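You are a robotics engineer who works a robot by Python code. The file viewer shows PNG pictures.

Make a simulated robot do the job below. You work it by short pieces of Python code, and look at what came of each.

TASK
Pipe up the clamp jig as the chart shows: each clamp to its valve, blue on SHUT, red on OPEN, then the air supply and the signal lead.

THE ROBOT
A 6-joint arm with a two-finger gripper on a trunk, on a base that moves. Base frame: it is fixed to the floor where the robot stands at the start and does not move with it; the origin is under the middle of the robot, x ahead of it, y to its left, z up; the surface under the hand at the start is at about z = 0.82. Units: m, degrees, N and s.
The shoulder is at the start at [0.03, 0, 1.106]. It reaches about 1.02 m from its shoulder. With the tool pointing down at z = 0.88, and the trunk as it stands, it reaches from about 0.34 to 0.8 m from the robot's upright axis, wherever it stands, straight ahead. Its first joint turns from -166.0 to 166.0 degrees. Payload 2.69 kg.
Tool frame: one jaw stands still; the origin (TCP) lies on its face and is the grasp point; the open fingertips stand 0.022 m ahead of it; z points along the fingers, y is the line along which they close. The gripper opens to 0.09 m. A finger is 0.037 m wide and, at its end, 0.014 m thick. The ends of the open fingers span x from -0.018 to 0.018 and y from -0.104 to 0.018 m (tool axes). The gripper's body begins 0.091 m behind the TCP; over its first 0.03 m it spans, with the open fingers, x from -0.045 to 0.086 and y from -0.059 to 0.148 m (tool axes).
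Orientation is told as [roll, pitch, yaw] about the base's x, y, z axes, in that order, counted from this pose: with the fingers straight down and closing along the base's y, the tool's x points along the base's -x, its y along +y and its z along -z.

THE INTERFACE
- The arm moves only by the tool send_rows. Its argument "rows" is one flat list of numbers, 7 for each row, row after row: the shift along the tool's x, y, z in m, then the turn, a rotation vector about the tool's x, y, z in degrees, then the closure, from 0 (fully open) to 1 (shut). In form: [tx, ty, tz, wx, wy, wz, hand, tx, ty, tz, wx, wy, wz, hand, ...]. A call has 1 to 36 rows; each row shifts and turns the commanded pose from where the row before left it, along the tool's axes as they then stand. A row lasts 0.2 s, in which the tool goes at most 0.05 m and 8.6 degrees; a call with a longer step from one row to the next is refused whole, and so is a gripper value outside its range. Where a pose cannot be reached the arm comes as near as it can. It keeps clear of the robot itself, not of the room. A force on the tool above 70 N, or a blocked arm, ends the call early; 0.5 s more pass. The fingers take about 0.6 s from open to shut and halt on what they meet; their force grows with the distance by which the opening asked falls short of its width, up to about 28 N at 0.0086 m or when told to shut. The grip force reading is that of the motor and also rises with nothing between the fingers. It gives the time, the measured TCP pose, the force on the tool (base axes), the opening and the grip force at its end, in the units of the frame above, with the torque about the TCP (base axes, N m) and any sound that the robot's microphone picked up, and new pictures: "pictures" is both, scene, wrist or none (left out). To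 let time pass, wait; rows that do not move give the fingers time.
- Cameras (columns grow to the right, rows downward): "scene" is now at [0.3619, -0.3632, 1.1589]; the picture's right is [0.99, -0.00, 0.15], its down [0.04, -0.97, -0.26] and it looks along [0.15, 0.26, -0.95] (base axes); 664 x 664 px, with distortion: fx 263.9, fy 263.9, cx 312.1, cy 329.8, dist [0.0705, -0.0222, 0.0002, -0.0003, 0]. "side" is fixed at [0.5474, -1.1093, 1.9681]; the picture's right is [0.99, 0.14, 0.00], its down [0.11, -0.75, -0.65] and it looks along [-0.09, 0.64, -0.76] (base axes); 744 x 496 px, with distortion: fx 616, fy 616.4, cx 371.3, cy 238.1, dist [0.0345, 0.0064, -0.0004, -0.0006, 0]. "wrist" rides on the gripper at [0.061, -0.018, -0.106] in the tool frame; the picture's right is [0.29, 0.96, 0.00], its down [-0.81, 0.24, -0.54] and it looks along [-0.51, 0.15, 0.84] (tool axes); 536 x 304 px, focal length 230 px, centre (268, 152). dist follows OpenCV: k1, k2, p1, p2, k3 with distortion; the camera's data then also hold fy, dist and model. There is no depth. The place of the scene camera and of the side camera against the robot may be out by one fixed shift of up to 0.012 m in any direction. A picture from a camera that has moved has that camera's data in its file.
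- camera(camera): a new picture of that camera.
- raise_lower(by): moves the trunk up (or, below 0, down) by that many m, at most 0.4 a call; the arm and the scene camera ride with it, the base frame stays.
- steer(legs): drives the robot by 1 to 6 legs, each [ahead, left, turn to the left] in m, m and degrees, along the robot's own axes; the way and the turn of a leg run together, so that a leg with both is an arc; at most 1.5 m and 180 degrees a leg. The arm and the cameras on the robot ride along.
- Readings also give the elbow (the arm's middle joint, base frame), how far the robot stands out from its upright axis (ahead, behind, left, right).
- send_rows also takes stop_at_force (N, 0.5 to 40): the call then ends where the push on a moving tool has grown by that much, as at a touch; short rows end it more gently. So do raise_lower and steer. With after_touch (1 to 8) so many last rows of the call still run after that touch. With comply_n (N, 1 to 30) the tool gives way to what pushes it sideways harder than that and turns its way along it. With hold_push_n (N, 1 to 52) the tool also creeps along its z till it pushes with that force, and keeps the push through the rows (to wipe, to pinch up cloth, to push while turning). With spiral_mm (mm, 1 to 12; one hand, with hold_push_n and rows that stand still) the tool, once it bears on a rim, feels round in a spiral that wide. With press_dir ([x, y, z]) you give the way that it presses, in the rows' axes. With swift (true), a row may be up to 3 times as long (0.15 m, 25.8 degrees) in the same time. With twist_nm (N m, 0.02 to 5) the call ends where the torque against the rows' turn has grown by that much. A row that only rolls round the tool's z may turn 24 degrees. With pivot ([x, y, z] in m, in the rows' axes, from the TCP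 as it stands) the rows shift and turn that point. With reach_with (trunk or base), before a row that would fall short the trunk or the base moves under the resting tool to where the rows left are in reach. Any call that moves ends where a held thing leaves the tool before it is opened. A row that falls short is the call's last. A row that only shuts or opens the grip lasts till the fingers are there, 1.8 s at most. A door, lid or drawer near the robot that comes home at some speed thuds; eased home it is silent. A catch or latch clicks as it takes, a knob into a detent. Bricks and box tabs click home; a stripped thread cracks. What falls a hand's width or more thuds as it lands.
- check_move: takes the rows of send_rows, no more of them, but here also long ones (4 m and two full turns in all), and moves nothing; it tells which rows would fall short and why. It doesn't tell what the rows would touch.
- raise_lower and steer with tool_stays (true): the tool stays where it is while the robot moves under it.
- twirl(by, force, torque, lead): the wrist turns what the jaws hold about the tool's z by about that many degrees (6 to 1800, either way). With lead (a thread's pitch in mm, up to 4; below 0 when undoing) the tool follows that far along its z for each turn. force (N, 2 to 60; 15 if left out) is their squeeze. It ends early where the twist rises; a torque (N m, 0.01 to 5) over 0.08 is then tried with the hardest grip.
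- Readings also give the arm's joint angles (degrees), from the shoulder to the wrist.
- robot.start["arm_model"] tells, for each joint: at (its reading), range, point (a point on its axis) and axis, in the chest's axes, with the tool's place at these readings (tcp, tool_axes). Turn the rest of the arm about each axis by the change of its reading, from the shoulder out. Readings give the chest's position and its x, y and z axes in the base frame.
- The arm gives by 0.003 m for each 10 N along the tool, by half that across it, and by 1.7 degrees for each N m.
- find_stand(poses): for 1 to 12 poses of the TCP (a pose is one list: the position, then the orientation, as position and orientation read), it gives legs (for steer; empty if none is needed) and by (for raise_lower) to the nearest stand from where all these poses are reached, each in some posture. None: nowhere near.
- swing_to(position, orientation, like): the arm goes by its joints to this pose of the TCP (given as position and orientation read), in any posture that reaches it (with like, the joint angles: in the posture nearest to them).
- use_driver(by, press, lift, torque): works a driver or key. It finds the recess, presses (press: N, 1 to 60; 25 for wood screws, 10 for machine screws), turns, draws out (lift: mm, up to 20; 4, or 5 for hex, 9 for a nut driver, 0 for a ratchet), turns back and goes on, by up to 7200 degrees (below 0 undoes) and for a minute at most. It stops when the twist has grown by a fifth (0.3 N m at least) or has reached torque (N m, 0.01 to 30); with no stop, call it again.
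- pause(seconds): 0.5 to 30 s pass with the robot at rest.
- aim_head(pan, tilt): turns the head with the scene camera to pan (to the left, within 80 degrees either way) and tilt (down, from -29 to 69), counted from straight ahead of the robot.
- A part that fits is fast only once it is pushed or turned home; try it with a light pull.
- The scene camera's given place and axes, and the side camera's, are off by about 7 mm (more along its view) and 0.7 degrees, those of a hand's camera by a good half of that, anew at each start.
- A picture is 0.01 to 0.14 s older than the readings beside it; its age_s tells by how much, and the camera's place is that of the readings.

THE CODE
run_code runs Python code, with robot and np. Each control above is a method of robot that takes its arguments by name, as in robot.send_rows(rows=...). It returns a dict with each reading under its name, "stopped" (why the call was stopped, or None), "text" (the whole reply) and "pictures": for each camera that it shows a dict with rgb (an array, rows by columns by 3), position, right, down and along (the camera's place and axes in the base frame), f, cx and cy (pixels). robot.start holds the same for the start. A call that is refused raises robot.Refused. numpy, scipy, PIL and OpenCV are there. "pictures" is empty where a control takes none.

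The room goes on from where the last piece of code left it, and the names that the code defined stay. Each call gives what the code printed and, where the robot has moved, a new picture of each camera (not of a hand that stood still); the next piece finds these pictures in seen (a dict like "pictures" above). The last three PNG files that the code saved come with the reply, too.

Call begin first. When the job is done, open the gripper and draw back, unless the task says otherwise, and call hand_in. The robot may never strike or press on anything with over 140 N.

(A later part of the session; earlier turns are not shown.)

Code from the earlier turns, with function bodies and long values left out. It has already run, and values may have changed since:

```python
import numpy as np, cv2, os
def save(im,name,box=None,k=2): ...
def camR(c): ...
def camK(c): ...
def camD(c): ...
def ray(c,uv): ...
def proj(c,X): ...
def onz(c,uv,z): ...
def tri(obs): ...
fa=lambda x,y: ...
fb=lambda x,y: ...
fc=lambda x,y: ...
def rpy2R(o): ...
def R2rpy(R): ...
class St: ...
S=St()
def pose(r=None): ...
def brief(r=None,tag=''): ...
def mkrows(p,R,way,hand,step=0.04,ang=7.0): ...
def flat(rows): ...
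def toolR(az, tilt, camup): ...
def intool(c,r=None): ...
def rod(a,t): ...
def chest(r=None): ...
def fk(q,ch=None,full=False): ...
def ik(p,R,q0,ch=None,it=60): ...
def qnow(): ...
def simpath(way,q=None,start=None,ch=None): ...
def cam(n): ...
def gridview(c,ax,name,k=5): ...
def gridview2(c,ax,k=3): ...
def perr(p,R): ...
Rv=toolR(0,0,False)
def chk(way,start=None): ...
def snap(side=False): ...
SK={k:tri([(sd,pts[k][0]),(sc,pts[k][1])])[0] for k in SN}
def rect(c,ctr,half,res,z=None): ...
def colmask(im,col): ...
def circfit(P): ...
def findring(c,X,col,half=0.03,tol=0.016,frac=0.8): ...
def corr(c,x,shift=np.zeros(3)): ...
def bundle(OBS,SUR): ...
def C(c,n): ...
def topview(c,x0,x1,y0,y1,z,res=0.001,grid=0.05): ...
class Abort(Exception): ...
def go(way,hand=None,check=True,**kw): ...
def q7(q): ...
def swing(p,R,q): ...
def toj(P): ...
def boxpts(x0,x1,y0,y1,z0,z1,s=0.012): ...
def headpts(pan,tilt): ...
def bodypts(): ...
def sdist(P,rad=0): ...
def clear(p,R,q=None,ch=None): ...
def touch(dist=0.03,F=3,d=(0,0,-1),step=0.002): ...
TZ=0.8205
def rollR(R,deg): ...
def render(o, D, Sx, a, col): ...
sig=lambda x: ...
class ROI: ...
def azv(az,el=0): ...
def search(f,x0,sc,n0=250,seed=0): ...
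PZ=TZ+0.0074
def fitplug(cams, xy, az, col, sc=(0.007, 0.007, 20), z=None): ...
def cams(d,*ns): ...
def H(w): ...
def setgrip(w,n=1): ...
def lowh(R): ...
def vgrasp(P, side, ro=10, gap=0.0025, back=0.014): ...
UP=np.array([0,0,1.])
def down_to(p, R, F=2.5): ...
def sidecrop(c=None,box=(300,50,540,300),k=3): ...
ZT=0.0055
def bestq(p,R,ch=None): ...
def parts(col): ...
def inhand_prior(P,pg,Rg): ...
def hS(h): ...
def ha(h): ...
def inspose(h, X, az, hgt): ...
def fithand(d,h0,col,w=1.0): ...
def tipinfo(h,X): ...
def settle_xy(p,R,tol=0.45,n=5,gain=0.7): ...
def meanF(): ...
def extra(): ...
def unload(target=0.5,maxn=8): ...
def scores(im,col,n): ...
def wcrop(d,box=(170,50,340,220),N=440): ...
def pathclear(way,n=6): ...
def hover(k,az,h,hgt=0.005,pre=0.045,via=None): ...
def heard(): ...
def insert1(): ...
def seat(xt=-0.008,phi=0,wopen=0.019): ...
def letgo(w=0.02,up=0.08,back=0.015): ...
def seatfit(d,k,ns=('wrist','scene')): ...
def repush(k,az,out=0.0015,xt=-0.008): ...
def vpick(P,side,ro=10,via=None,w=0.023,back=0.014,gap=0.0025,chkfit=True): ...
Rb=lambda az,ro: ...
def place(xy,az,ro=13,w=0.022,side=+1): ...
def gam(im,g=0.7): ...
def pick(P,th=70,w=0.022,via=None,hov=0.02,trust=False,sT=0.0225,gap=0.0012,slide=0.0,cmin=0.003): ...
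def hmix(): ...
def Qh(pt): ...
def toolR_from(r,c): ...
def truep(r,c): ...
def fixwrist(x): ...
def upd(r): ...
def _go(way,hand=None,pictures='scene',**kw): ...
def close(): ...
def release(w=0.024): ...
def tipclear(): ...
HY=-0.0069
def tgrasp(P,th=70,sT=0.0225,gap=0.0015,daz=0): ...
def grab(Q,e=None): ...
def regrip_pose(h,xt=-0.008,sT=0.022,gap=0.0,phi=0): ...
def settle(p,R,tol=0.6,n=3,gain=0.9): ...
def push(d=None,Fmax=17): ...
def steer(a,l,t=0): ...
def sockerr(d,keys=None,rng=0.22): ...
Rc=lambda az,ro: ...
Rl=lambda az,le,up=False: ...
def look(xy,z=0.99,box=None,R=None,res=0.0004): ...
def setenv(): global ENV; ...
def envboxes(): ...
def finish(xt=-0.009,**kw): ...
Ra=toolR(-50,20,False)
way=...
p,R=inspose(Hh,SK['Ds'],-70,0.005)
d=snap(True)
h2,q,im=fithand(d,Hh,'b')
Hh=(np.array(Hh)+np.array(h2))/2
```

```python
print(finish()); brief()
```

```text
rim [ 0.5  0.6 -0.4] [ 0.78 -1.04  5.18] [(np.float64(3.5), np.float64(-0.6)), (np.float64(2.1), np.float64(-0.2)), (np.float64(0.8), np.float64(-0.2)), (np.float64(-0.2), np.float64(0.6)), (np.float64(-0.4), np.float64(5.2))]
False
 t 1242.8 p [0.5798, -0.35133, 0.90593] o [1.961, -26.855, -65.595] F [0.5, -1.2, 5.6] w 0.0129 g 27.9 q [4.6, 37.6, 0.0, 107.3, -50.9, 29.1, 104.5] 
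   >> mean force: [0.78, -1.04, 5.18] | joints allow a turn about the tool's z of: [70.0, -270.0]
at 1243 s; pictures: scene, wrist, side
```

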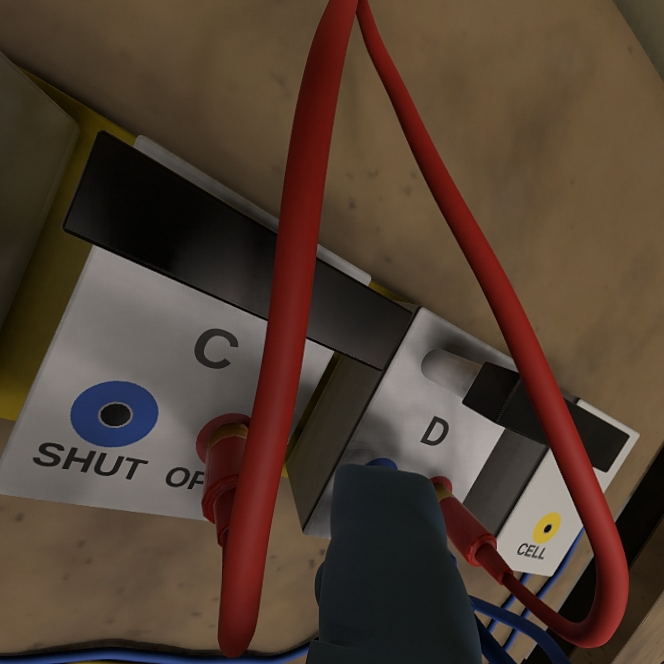

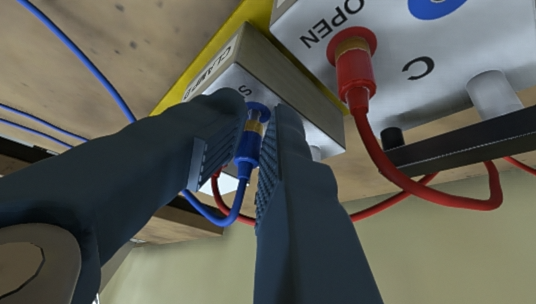

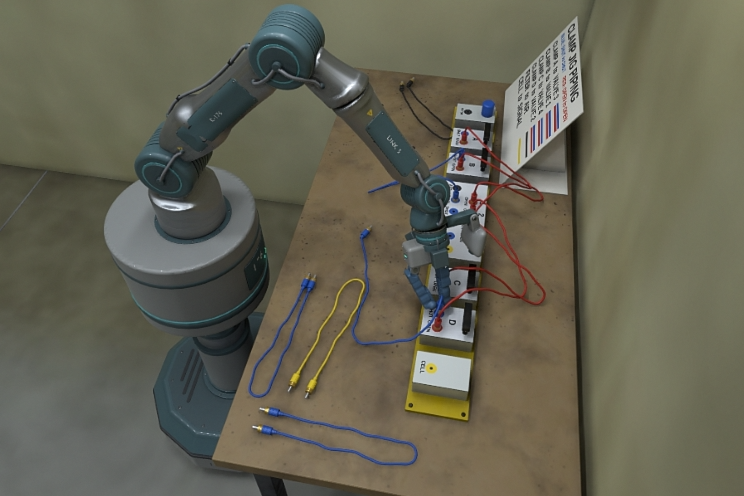

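```python
def retry(dx,dy,up=0.003):
    _go([(S.cmd[0]+up*UP,S.cmd[1])],step=0.0015,tail=2); t=tipinfo(S.h,SK[S.k])
    for i in range(3):
        e=np.array([dx-t[0],dy-t[1],0])/1000
        if np.linalg.norm(e)<0.00025: break
        _go([(S.cmd[0]+e,S.cmd[1])],tail=2); t=tipinfo(S.h,SK[S.k])
    d=snap(); print('retry at',tipinfo(S.h,SK[S.k]),meanF()); return d
d=retry(0.2,-0.3); save(wcrop(d,(215,80,295,160)),'b.png')
print(finish()); brief()
```

```text
retry at [ 0.2 -0.3 -0. ] [ 0.11  0.09 -0.16]
in [ 0.8 -0.2 -6.9] [-0.06 -1.3   7.21] tipclear 1.6 -0.7/2.1 -2.1/1.6 -2.7/2.7 -3.6/3.9 -5.8/3.5 -6.1/5.3 -6.9/7.2
regrip [ 0.2  0.6 -7. ] [1.32 0.75 0.2 ] 0.0134 28.2
['heard: snap'] [  0.2   0.7 -11.2]
push [  0.2   0.6 -12.5] [-2.11  1.51 17.47] tipclear 5.1 -7.0/2.4 -7.1/7.1 -8.2/10.9 -11.2/9.2 -12.4/8.9 -12.4/13.4 -12.5/17.5
eased [-0.01  1.29  3.36] [  0.2   0.6 -12.4] []
['Bo', 'o1', 's1', 'Bs', 'o2', 'Do', 'Ao', 'o3', 'o4', 'Co', 'Ds'] [0.3, -0.4, -0.1] []
True
 t 1271.0 p [0.57782, -0.3434, 0.97801] o [-0.258, 0.235, -64.493] F [0.3, -0.4, -0.1] w 0.02 g 0.1 q [12.7, 35.5, 0.0, 91.7, 0.1, 52.9, 51.8] 
   >> joints allow a turn about the tool's z of: [120.0, -220.0]
at 1271 s; pictures: scene, wrist, side, b.png, a.png
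```

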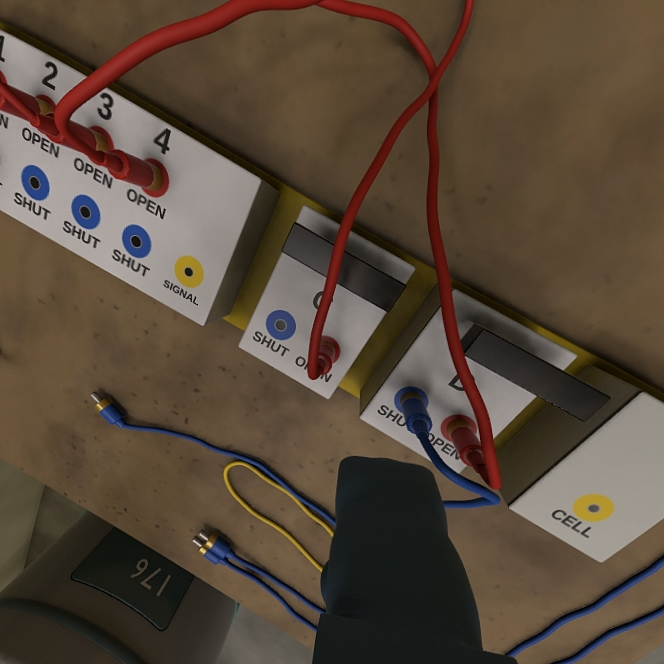

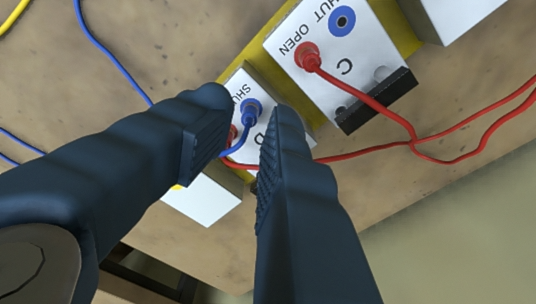

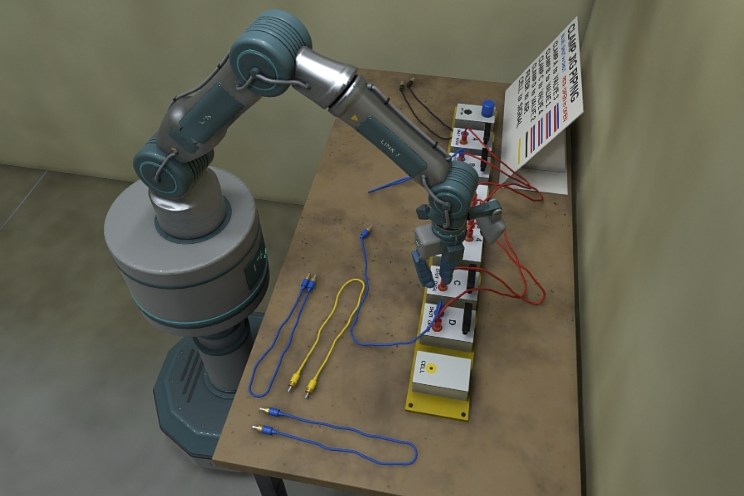

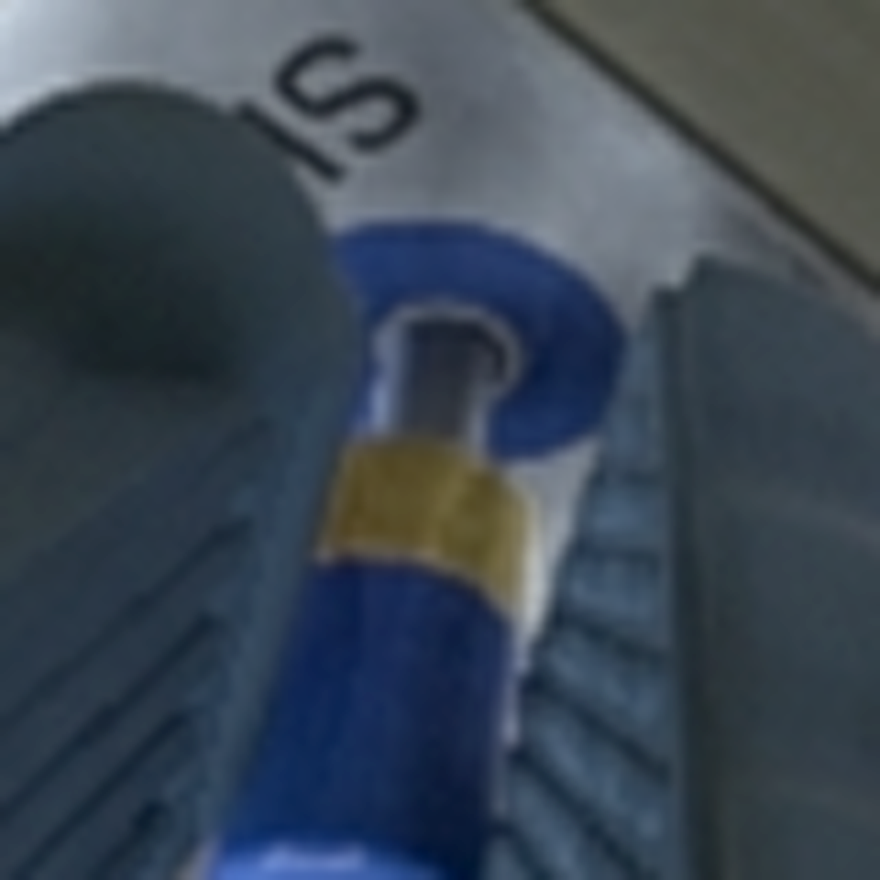

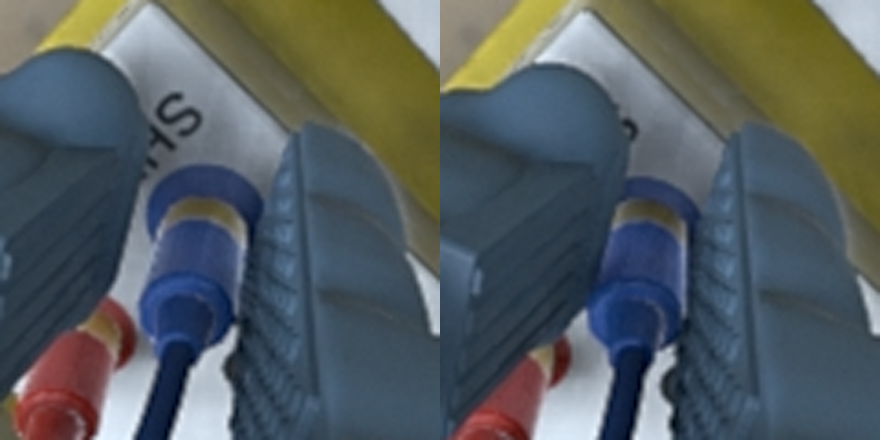

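```python
go([(np.r_[S.cmd[0][:2],1.05],S.cmd[1])])
d=look((0.385,-0.14),z=1.0,box=(0.2,0.6,-0.36,0.04)); brief()
```

```text
t 1275.6 p [0.41443, -0.22771, 1.00051] o [0.15, 0.216, 0.206] F [-0.6, 0.4, 0.1] w 0.02 g 0.1 q [2.0, 13.5, 0.0, 124.5, 0.3, 42.2, -2.4] 
   >> mean force: [0.38, -0.31, -0.07] | joints allow a turn about the tool's z of: [170.0, -170.0]
at 1276 s; pictures: scene, wrist, side, c.png
```

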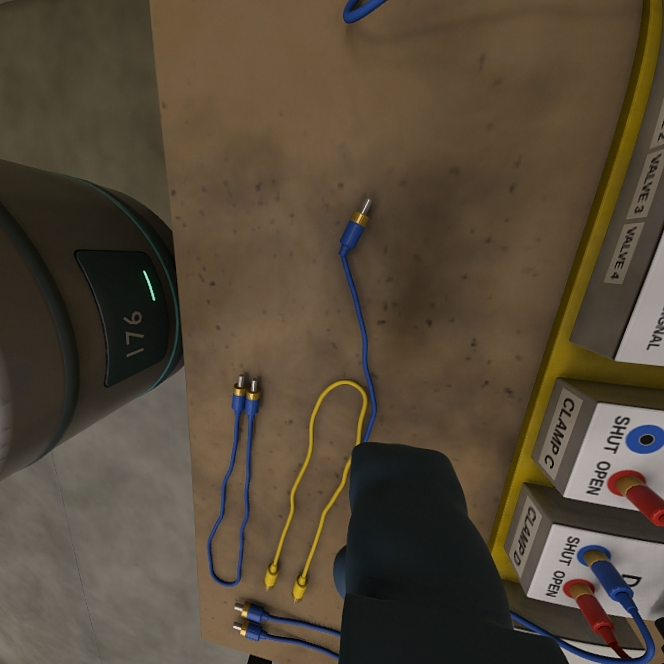

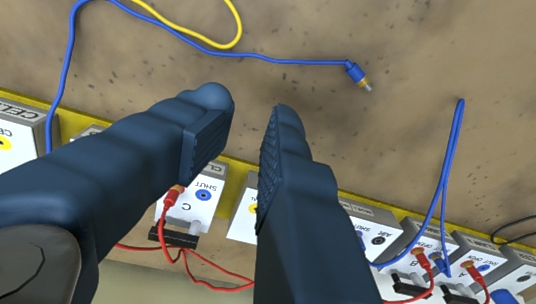

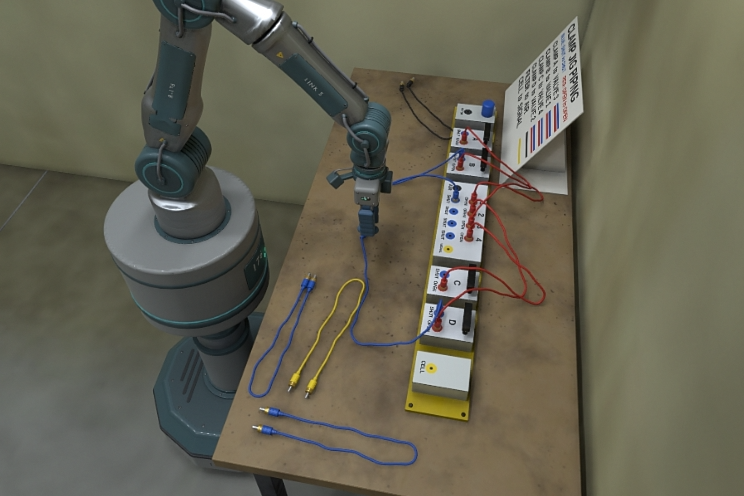

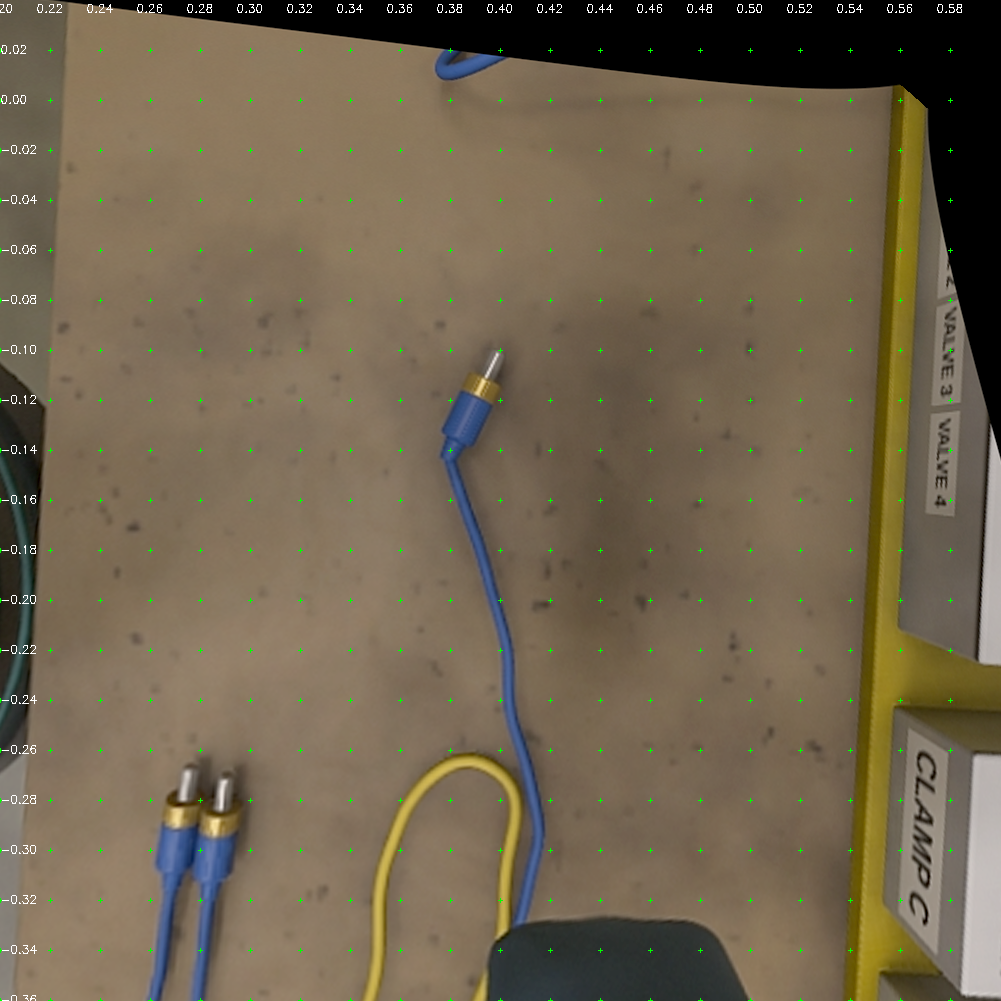

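```python
P=fitplug(cams(d,'scene','wrist'),(0.3885,-0.124),65,'b',(0.004,0.004,8)); print(P['S'],P['az'],P['q']); save(P['img'],'a.png',None,1)
go([([0.44,-0.23,1.12],Rv)])
steer(0.0,0.27)
p,R=tgrasp(P,63); print(p,clear(p,R,bestq(p,R)),bestq(p,R))
via=[([0.42,-0.10,1.08],toolR(120,0,True)),([0.39,-0.125,1.0],toolR(P['az'],25,True))]
print(simpath(via+[(p+0.08*UP,R),(p,R)]))
pi,Ri=inspose(Hh,SK['s2'],45,0.005)
back=[(p+0.08*UP,R),([0.42,-0.12,1.02],toolR(P['az'],25,True)),([0.45,-0.1,1.05],toolR(-50,0,False)),([0.48,-0.09,1.05],toolR(40,0,False)),([0.52,-0.09,1.0],toolR(45,27,False)),(pi+0.04*UP,Ri),(pi,Ri)]
print(simpath(back,q=bestq(p,R),start=(p,R)))
```

```text
[ 0.394  -0.1119  0.8279] 64.92637836363225 [0.51, 0.31]
[-0.0313, 0.0513, 0.3] None 
[ 0.3927 -0.1344  0.8431] (0.0216, 'table') [ 51.8301  55.59   110.1533  57.9748  70.298   13.6511]
{'margin': np.float64(26.2), 'err': np.float64(0.0), 'jump': np.float64(4.9), 'qs': [array([ 21.,  11., 113.,   0.,  56.,  39.]), array([ 38.,  19., 121.,  32.,  51.,  54.]), array([ 52.,  45., 114.,  56.,  74.,  20.]), array([ 52.,  56., 110.,  58.,  70.,  14.])]}
{'margin': np.float64(29.7), 'err': np.float64(0.0), 'jump': np.float64(7.6), 'qs': [array([ 52.,  45., 114.,  56.,  74.,  20.]), array([ 36.,  20., 116.,  31.,  54.,  59.]), array([ 19.,  17., 111.,   0.,  53.,  30.]), array([ 17.,  20., 106.,   0.,  54., -57.]), array([  27.,   25.,  111.,   40.,   42., -102.]), array([ 23.,  36., 102.,  41.,  41., -98.]), array([  23.,   40.,  102.,   45.,   38., -103.])]}
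at 1279 s; pictures: scene, wrist, side, a.png
```

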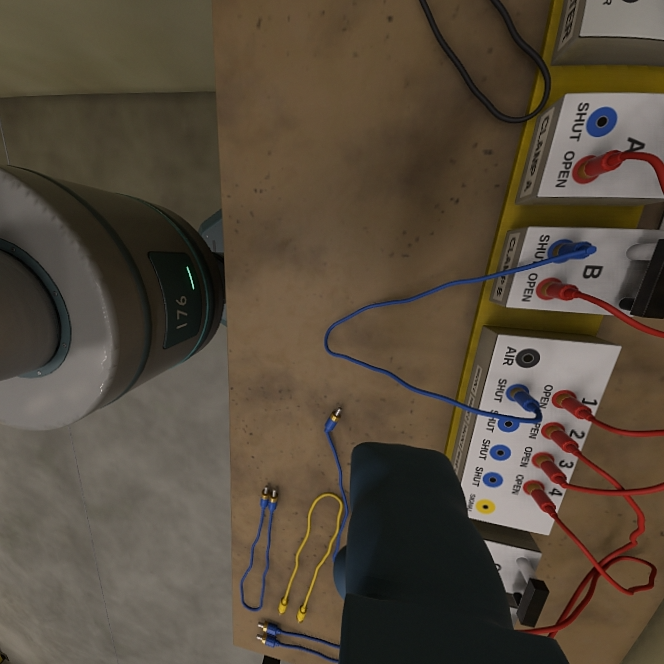

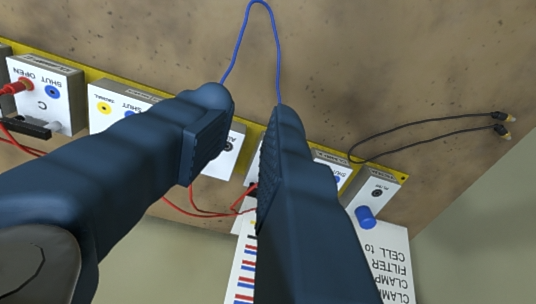

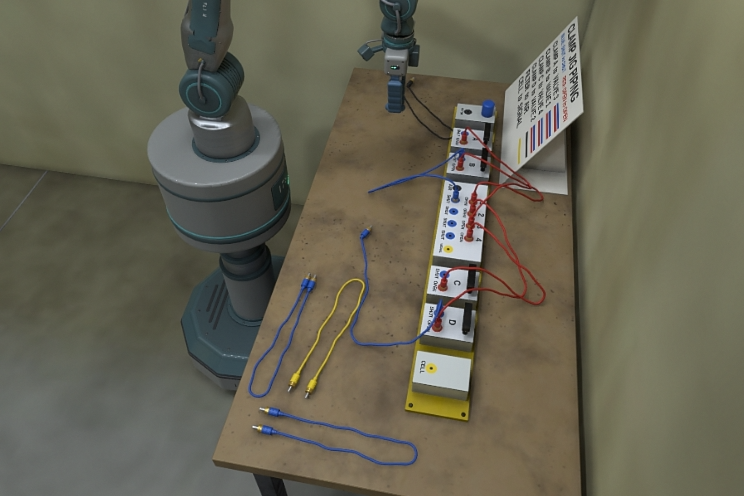

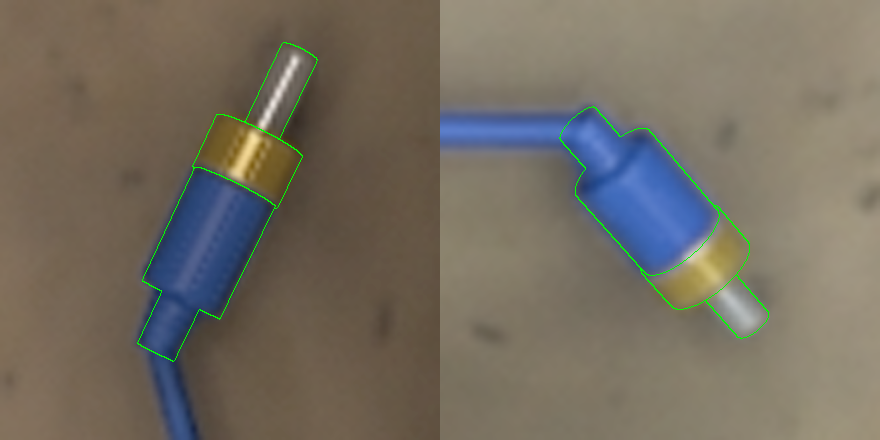

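```python
Hh=pick(P,th=63,w=0.022,via=via)
print(Hh); brief()
```

```text
pick [ 0.3924 -0.1343  0.8431] clear (0.0216, 'table')
refit [ 0.4 -0.6  0. ] -0.6 [0.47]
down: dz 0.2 xy err [0.1 0.7] F [-1.1, -0.8, 0.9] True
width 0.0132 27.8 prior [-0.0043 -0.0069  0.026  63.435   0.    ] fit [-0.0051 -0.0068  0.026  63.2262 -2.0847] 0.57
[-0.0047 -0.0068  0.026  63.3306 -2.0847]
 t 1297.4 p [0.39173, -0.13485, 0.86429] o [-0.028, 63.343, -115.403] F [-0.3, -0.4, 0.1] w 0.0132 g 27.8 q [51.7, 52.1, 0.0, 112.7, 58.3, 70.7, 14.3] 
   >> mean force: [0.06, -0.44, -0.76] | joints allow a turn about the tool's z of: [150.0, -180.0]
at 1297 s; pictures: scene, wrist, side, a.png
```

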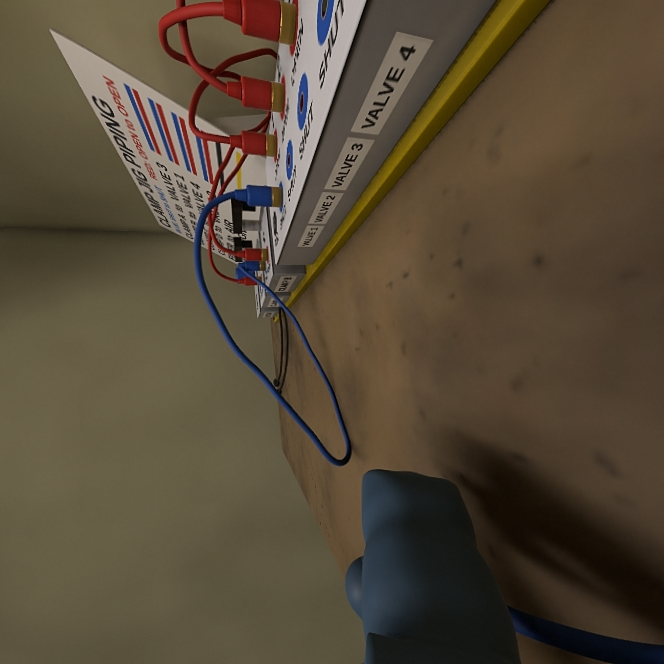

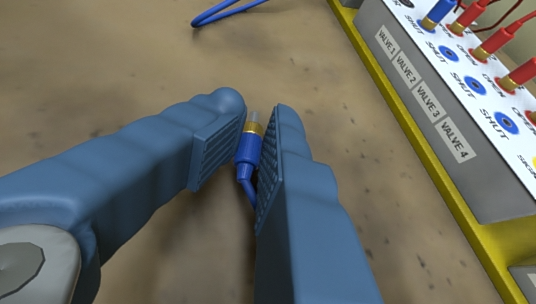

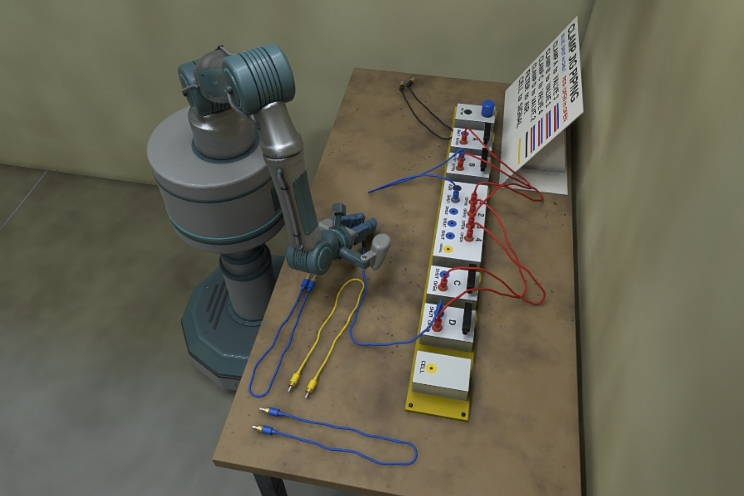

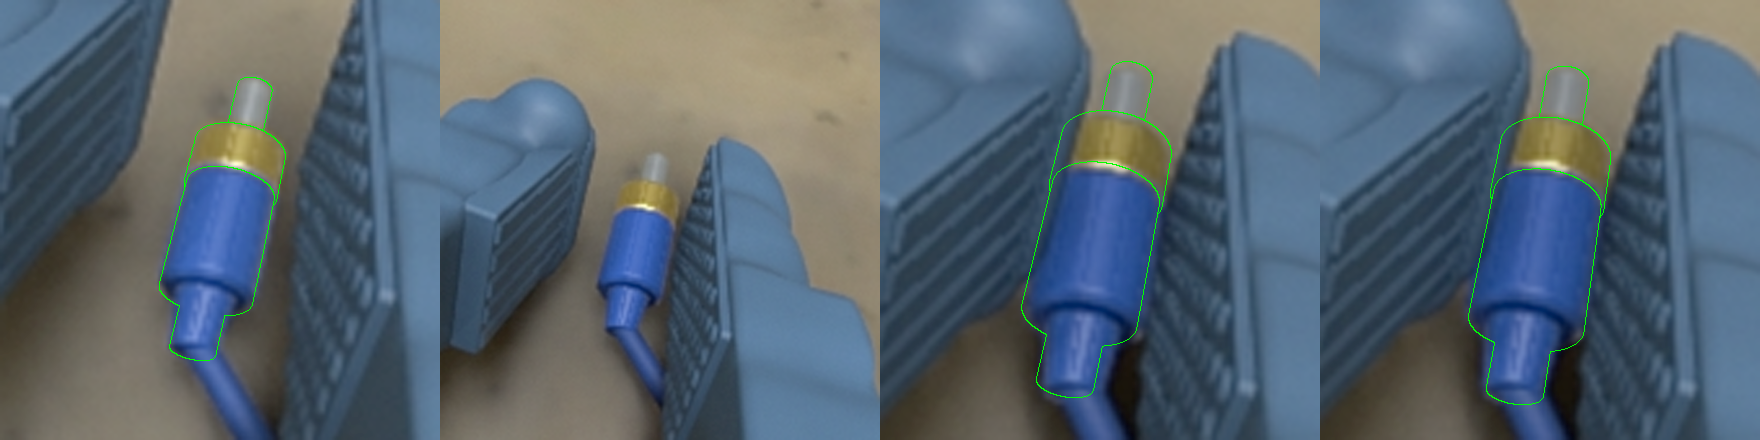

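```python
Rp=S.cmd[1]
way=[(S.cmd[0]+0.07*UP,Rp),([0.42,-0.13,1.0],toolR(P['az'],25,True)),([0.44,-0.11,1.02],toolR(-60,0,False)),([0.46,-0.09,1.02],toolR(10,10,False)),([0.50,-0.085,0.99],toolR(15,27,False))]
pi,Ri=inspose(Hh,SK['s2'],15,0.005)
print(simpath(way+[(pi+0.04*UP,Ri),(pi,Ri)]),pathclear(way))
go(way,step=0.012,ang=5); d=snap(True)
h2,q,im=fithand(d,Hh,'b'); print(Hh,h2,q); save(im,'a.png',None,1); brief()
```

```text
{'margin': np.float64(23.5), 'err': np.float64(0.0), 'jump': np.float64(13.0), 'qs': [array([ 51.,  43., 115.,  57.,  74.,  20.]), array([ 36.,  22., 116.,  32.,  51.,  57.]), array([ 20.,  18., 114.,   0.,  48.,  40.]), array([ 20.,  16., 118.,   8.,  37., -36.]), array([ 23.,  19., 124.,  48.,  22., -80.]), array([ 18.,  31., 111.,  46.,  22., -73.]), array([ 18.,  35., 112.,  56.,  19., -83.])]} (0.026, 'table')
[-0.0047 -0.0068  0.026  63.3306 -2.0847] [-0.0053 -0.0066  0.0261 62.9363 -0.7158] 0.62
 t 1308.4 p [0.49915, -0.086, 0.99042] o [0.074, -27.133, 15.086] F [0.3, 0.6, -0.7] w 0.0129 g 27.4 q [23.0, 18.7, 0.0, 124.0, 48.2, 22.2, -80.8] 
   >> mean force: [0.13, 0.04, -0.52] | joints allow a turn about the tool's z of: [250.0, -90.0]
at 1308 s; pictures: scene, wrist, side, a.png
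```

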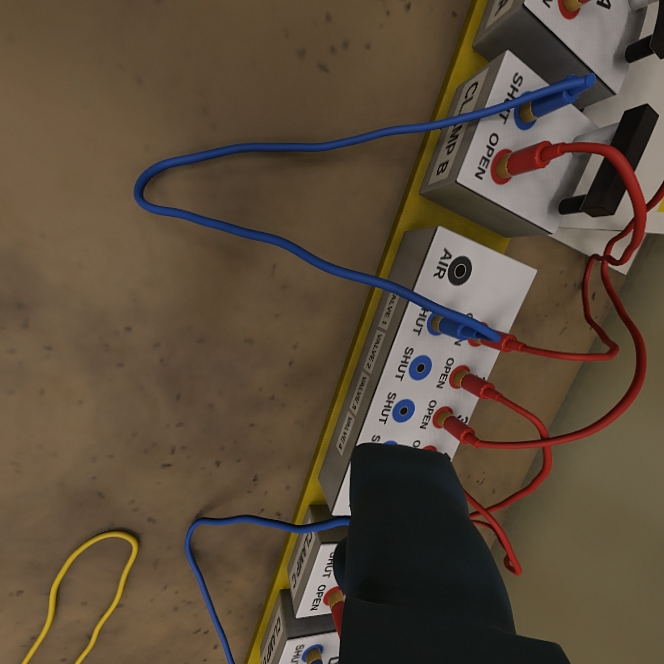

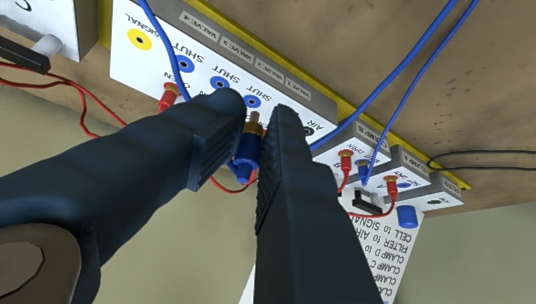

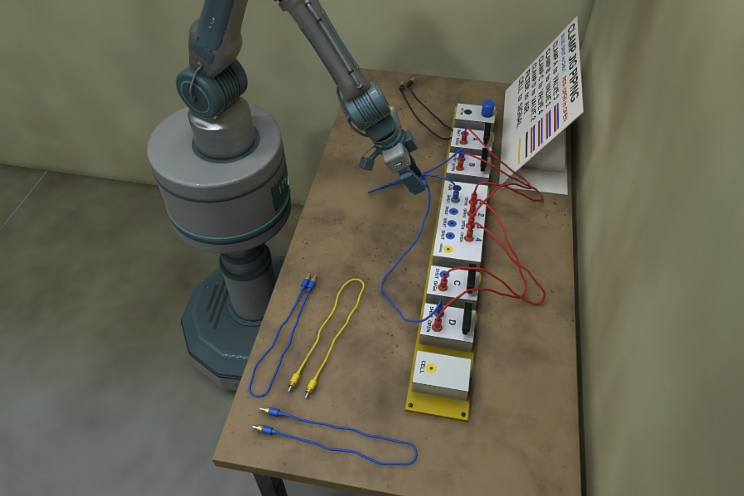

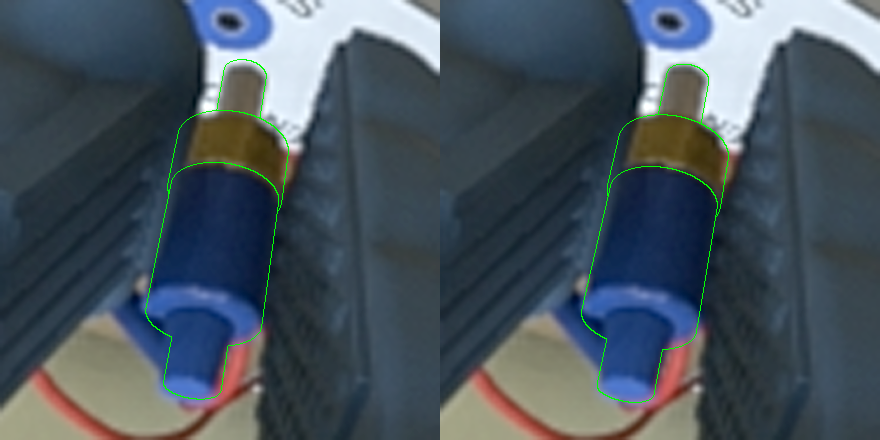

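```python
Hh=0.3*np.array(Hh)+0.7*np.array(h2)
hover('s2',15,Hh,pre=0.04)
```

```text
clear (0.014, 'plugs1') (0.0625, 'plugs1')
{'wrist': [('s2', array([0. , 0.2])), ('s3', array([0. , 0.2]))], 'scene': [('AIR', array([ 0.1, -0. ])), ('s2', array([-0. , -0.1])), ('s3', array([ 0. , -0.1])), ('s4', array([ 0.1, -0.1]))]}
tip [-0.2  0.6  5.9] [-0.16  0.23 -0.07] [17.5, 34.3, 0.0, 112.9, 56.6, 18.1, -84.4]
at 1316 s; pictures: scene, wrist, side, a.png
```

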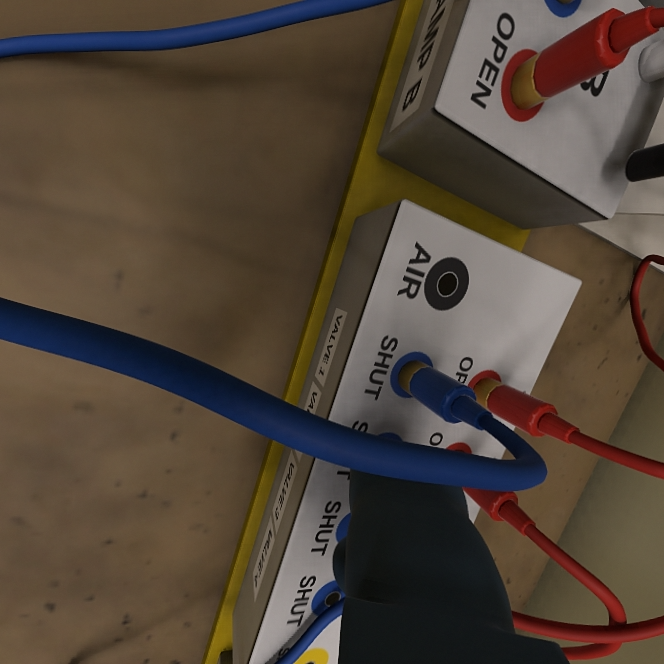

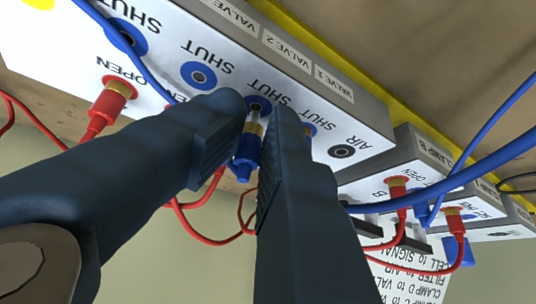

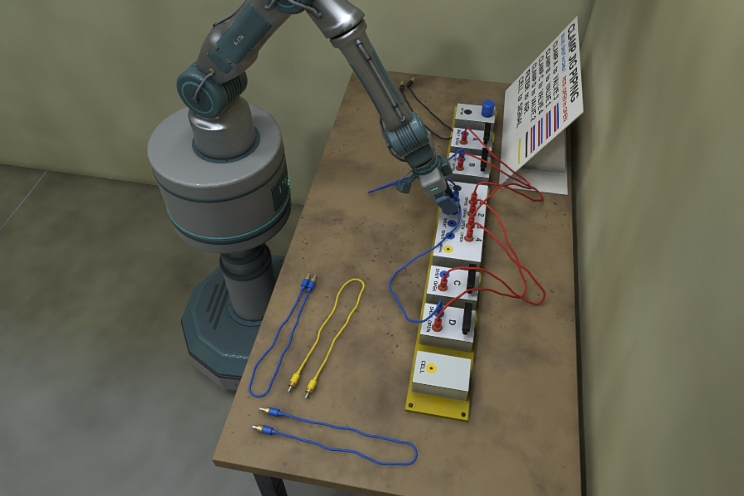

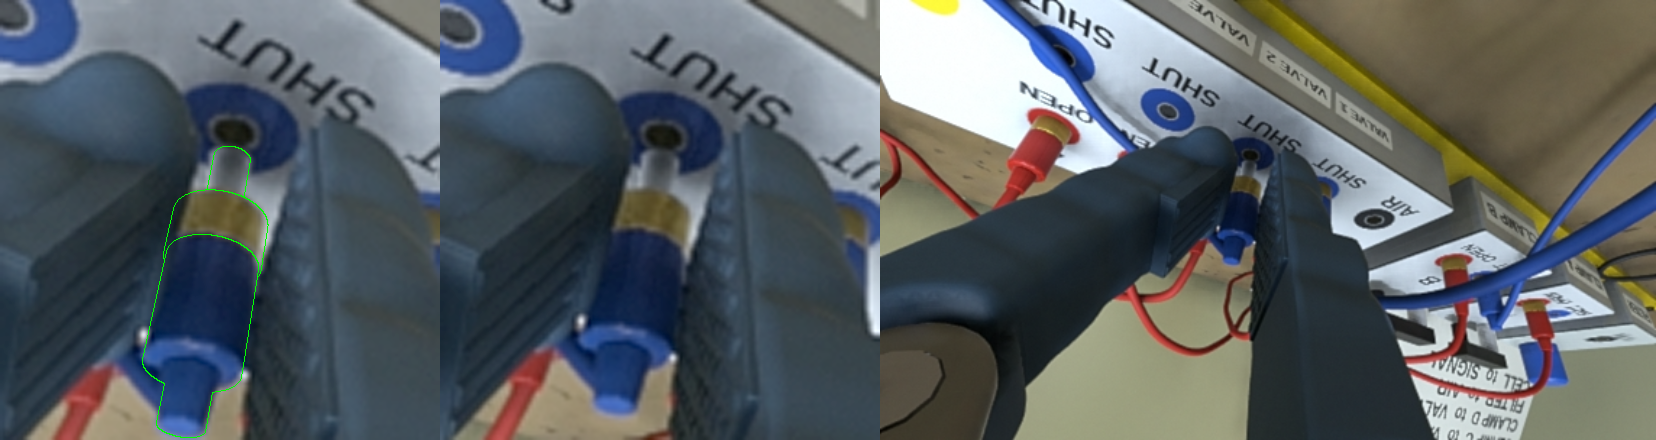

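```python
d=retry(0.0,0.1,up=-0.003)
print(finish()); brief()
```

```text
retry at [-0.5 -0.6  3.4] [-0.21  0.13 -0.13]
in [-0.1  0.6 -6.2] [ 0.08 -0.08  3.69] tipclear 1.5 1.5/-0.1 0.8/-0.1 -1.1/0.3 -2.0/0.9 -3.2/2.9 -4.0/4.3 -6.2/3.7
regrip [ 0.4  0.7 -5.7] [-0.49  0.7   0.48] 0.0134 28.3
['heard: snap'] [  0.2   0.4 -11.8]
push [  0.3   0.4 -11.8] [-4.38  0.37 19.28] tipclear 5.6 -5.7/4.2 -6.4/7.7 -7.0/10.6 -7.9/13.8 -10.4/14.3 -11.8/14.8 -11.8/19.3
eased [0.78 0.21 5.42] [  0.2   0.3 -11.8] []
['Bo', 'o1', 's1', 'Bs', 'o2', 'Do', 'Ao', 'o3', 'o4', 'Co', 'Ds', 's2'] [-0.2, 0.0, 0.2] []
True
 t 1344.4 p [0.56962, -0.06571, 0.97699] o [0.167, -0.102, 14.807] F [-0.2, 0.0, 0.2] w 0.02 g 0.1 q [11.9, 34.2, 0.0, 94.3, 0.3, 51.4, -26.7] 
   >> joints allow a turn about the tool's z of: [200.0, -140.0]
at 1344 s; pictures: scene, wrist, side, a.png
```

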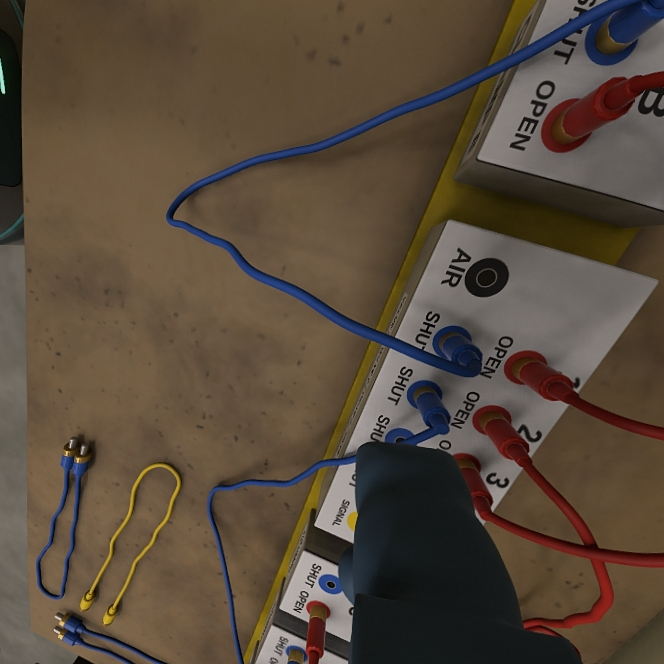

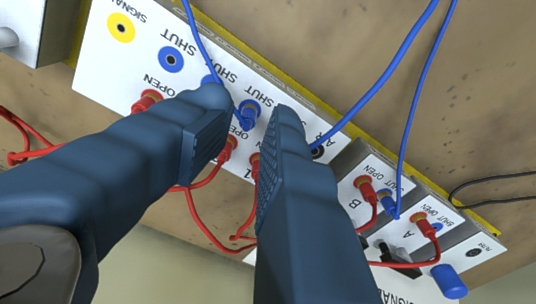

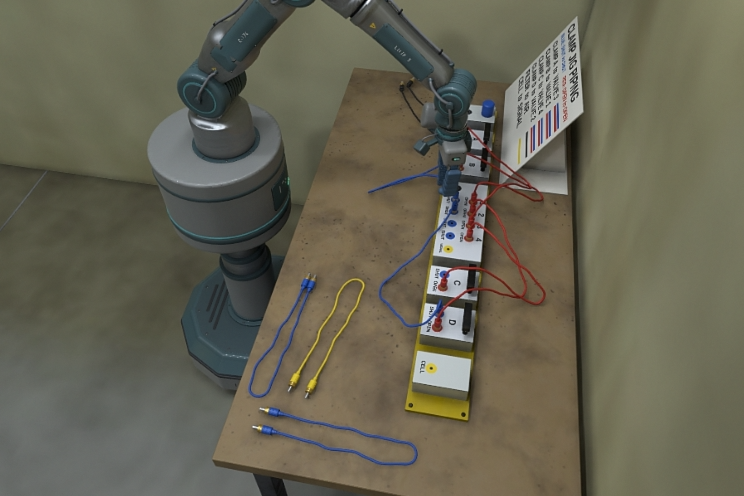

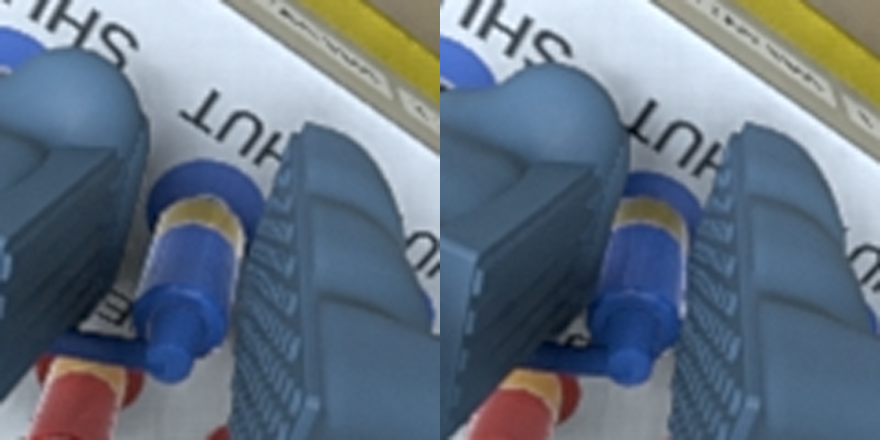

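```python
d=look((0.57,-0.11),z=1.03,box=(0.42,0.70,-0.25,0.03))
save(gam(d['scene']['rgb']),'a.png',(200,150,520,470),3); save(d['wrist']['rgb'],'b.png',None,2)
print(sockerr(d))
```

```text
{'wrist': [], 'scene': []}
at 1347 s; pictures: scene, wrist, side, c.png, a.png, b.png
```

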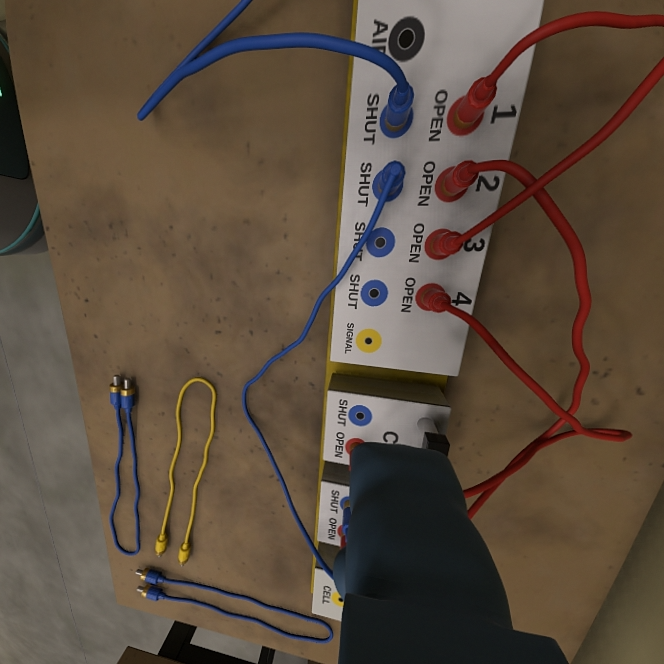

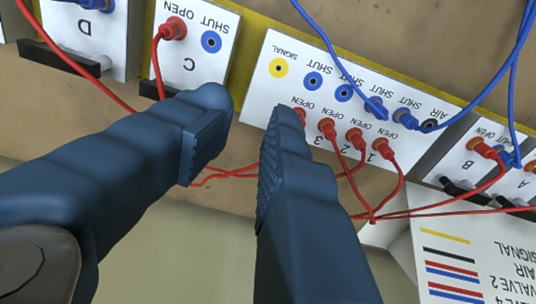

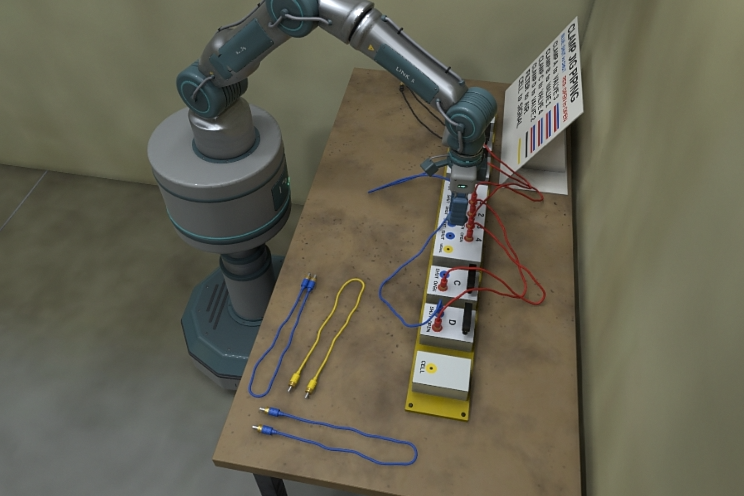

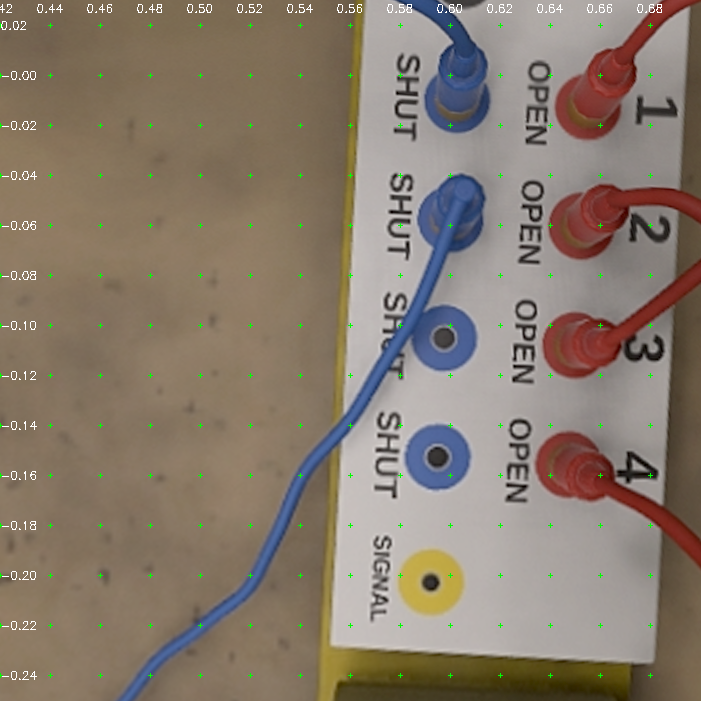

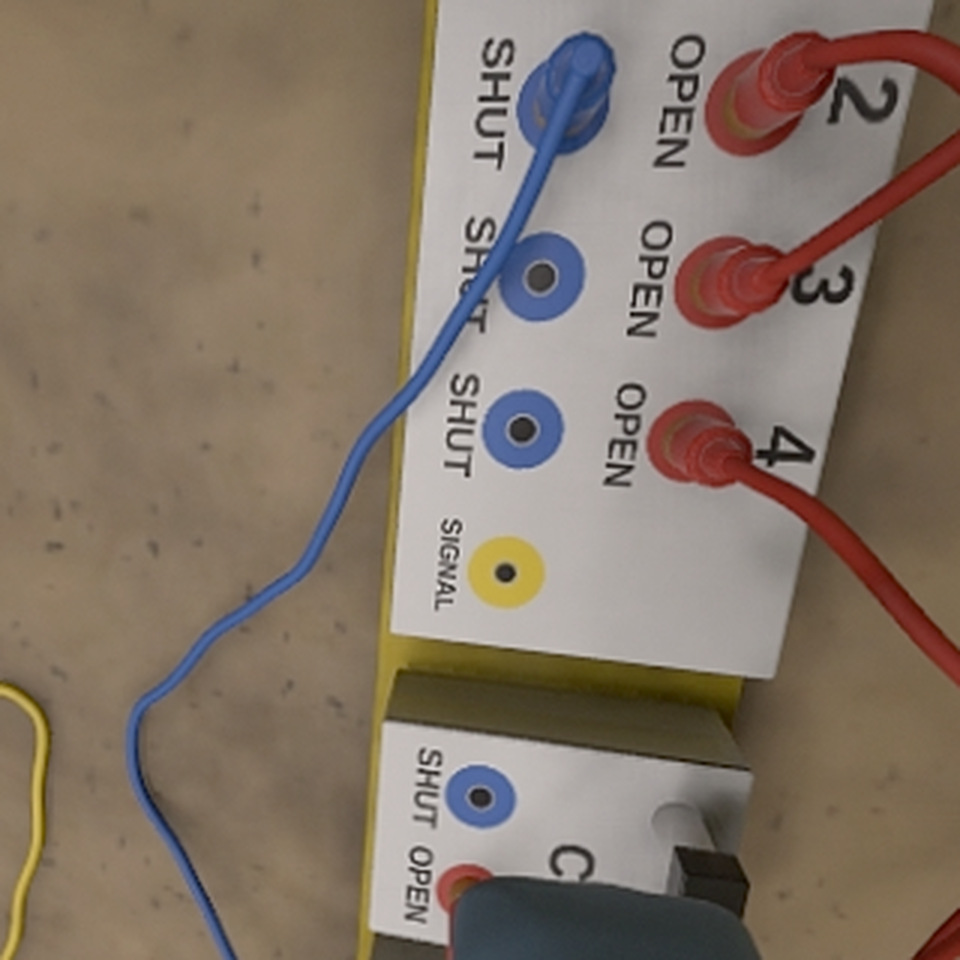

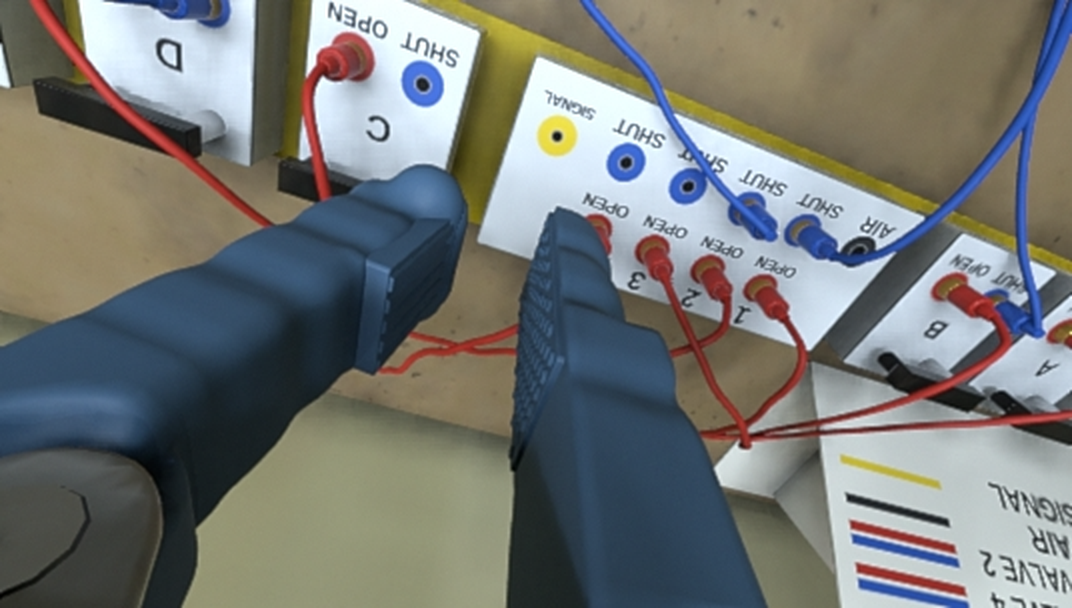

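```python
print(lowh(Rv),TZ,ZT,HY)
Rs=toolR(35,0,False); p0=np.array([0.500,-0.256,TZ+0.0235])
print(clear(p0,Rs), simpath([(p0+0.16*UP,Rs),(p0,Rs)]))
go([(p0+0.16*UP,Rs),(p0+0.06*UP,Rs)],hand=H(0.001)); d=snap(True)
save(gam(topview(C(d['scene'],'scene'),0.38,0.62,-0.34,-0.10,PZ,0.0003,0.02)),'c.png',None,1)
```

```text
0.022 0.8205 0.0055 -0.0069
(0.0274, 'plugCo') {'margin': np.float64(51.0), 'err': np.float64(0.0), 'jump': np.float64(5.0), 'qs': [array([ 32.,  34.,  91.,   0.,  55., -67.]), array([ 32.,  47.,  94.,   0.,  38., -67.])]}
at 1349 s; pictures: scene, wrist, side, c.png
```

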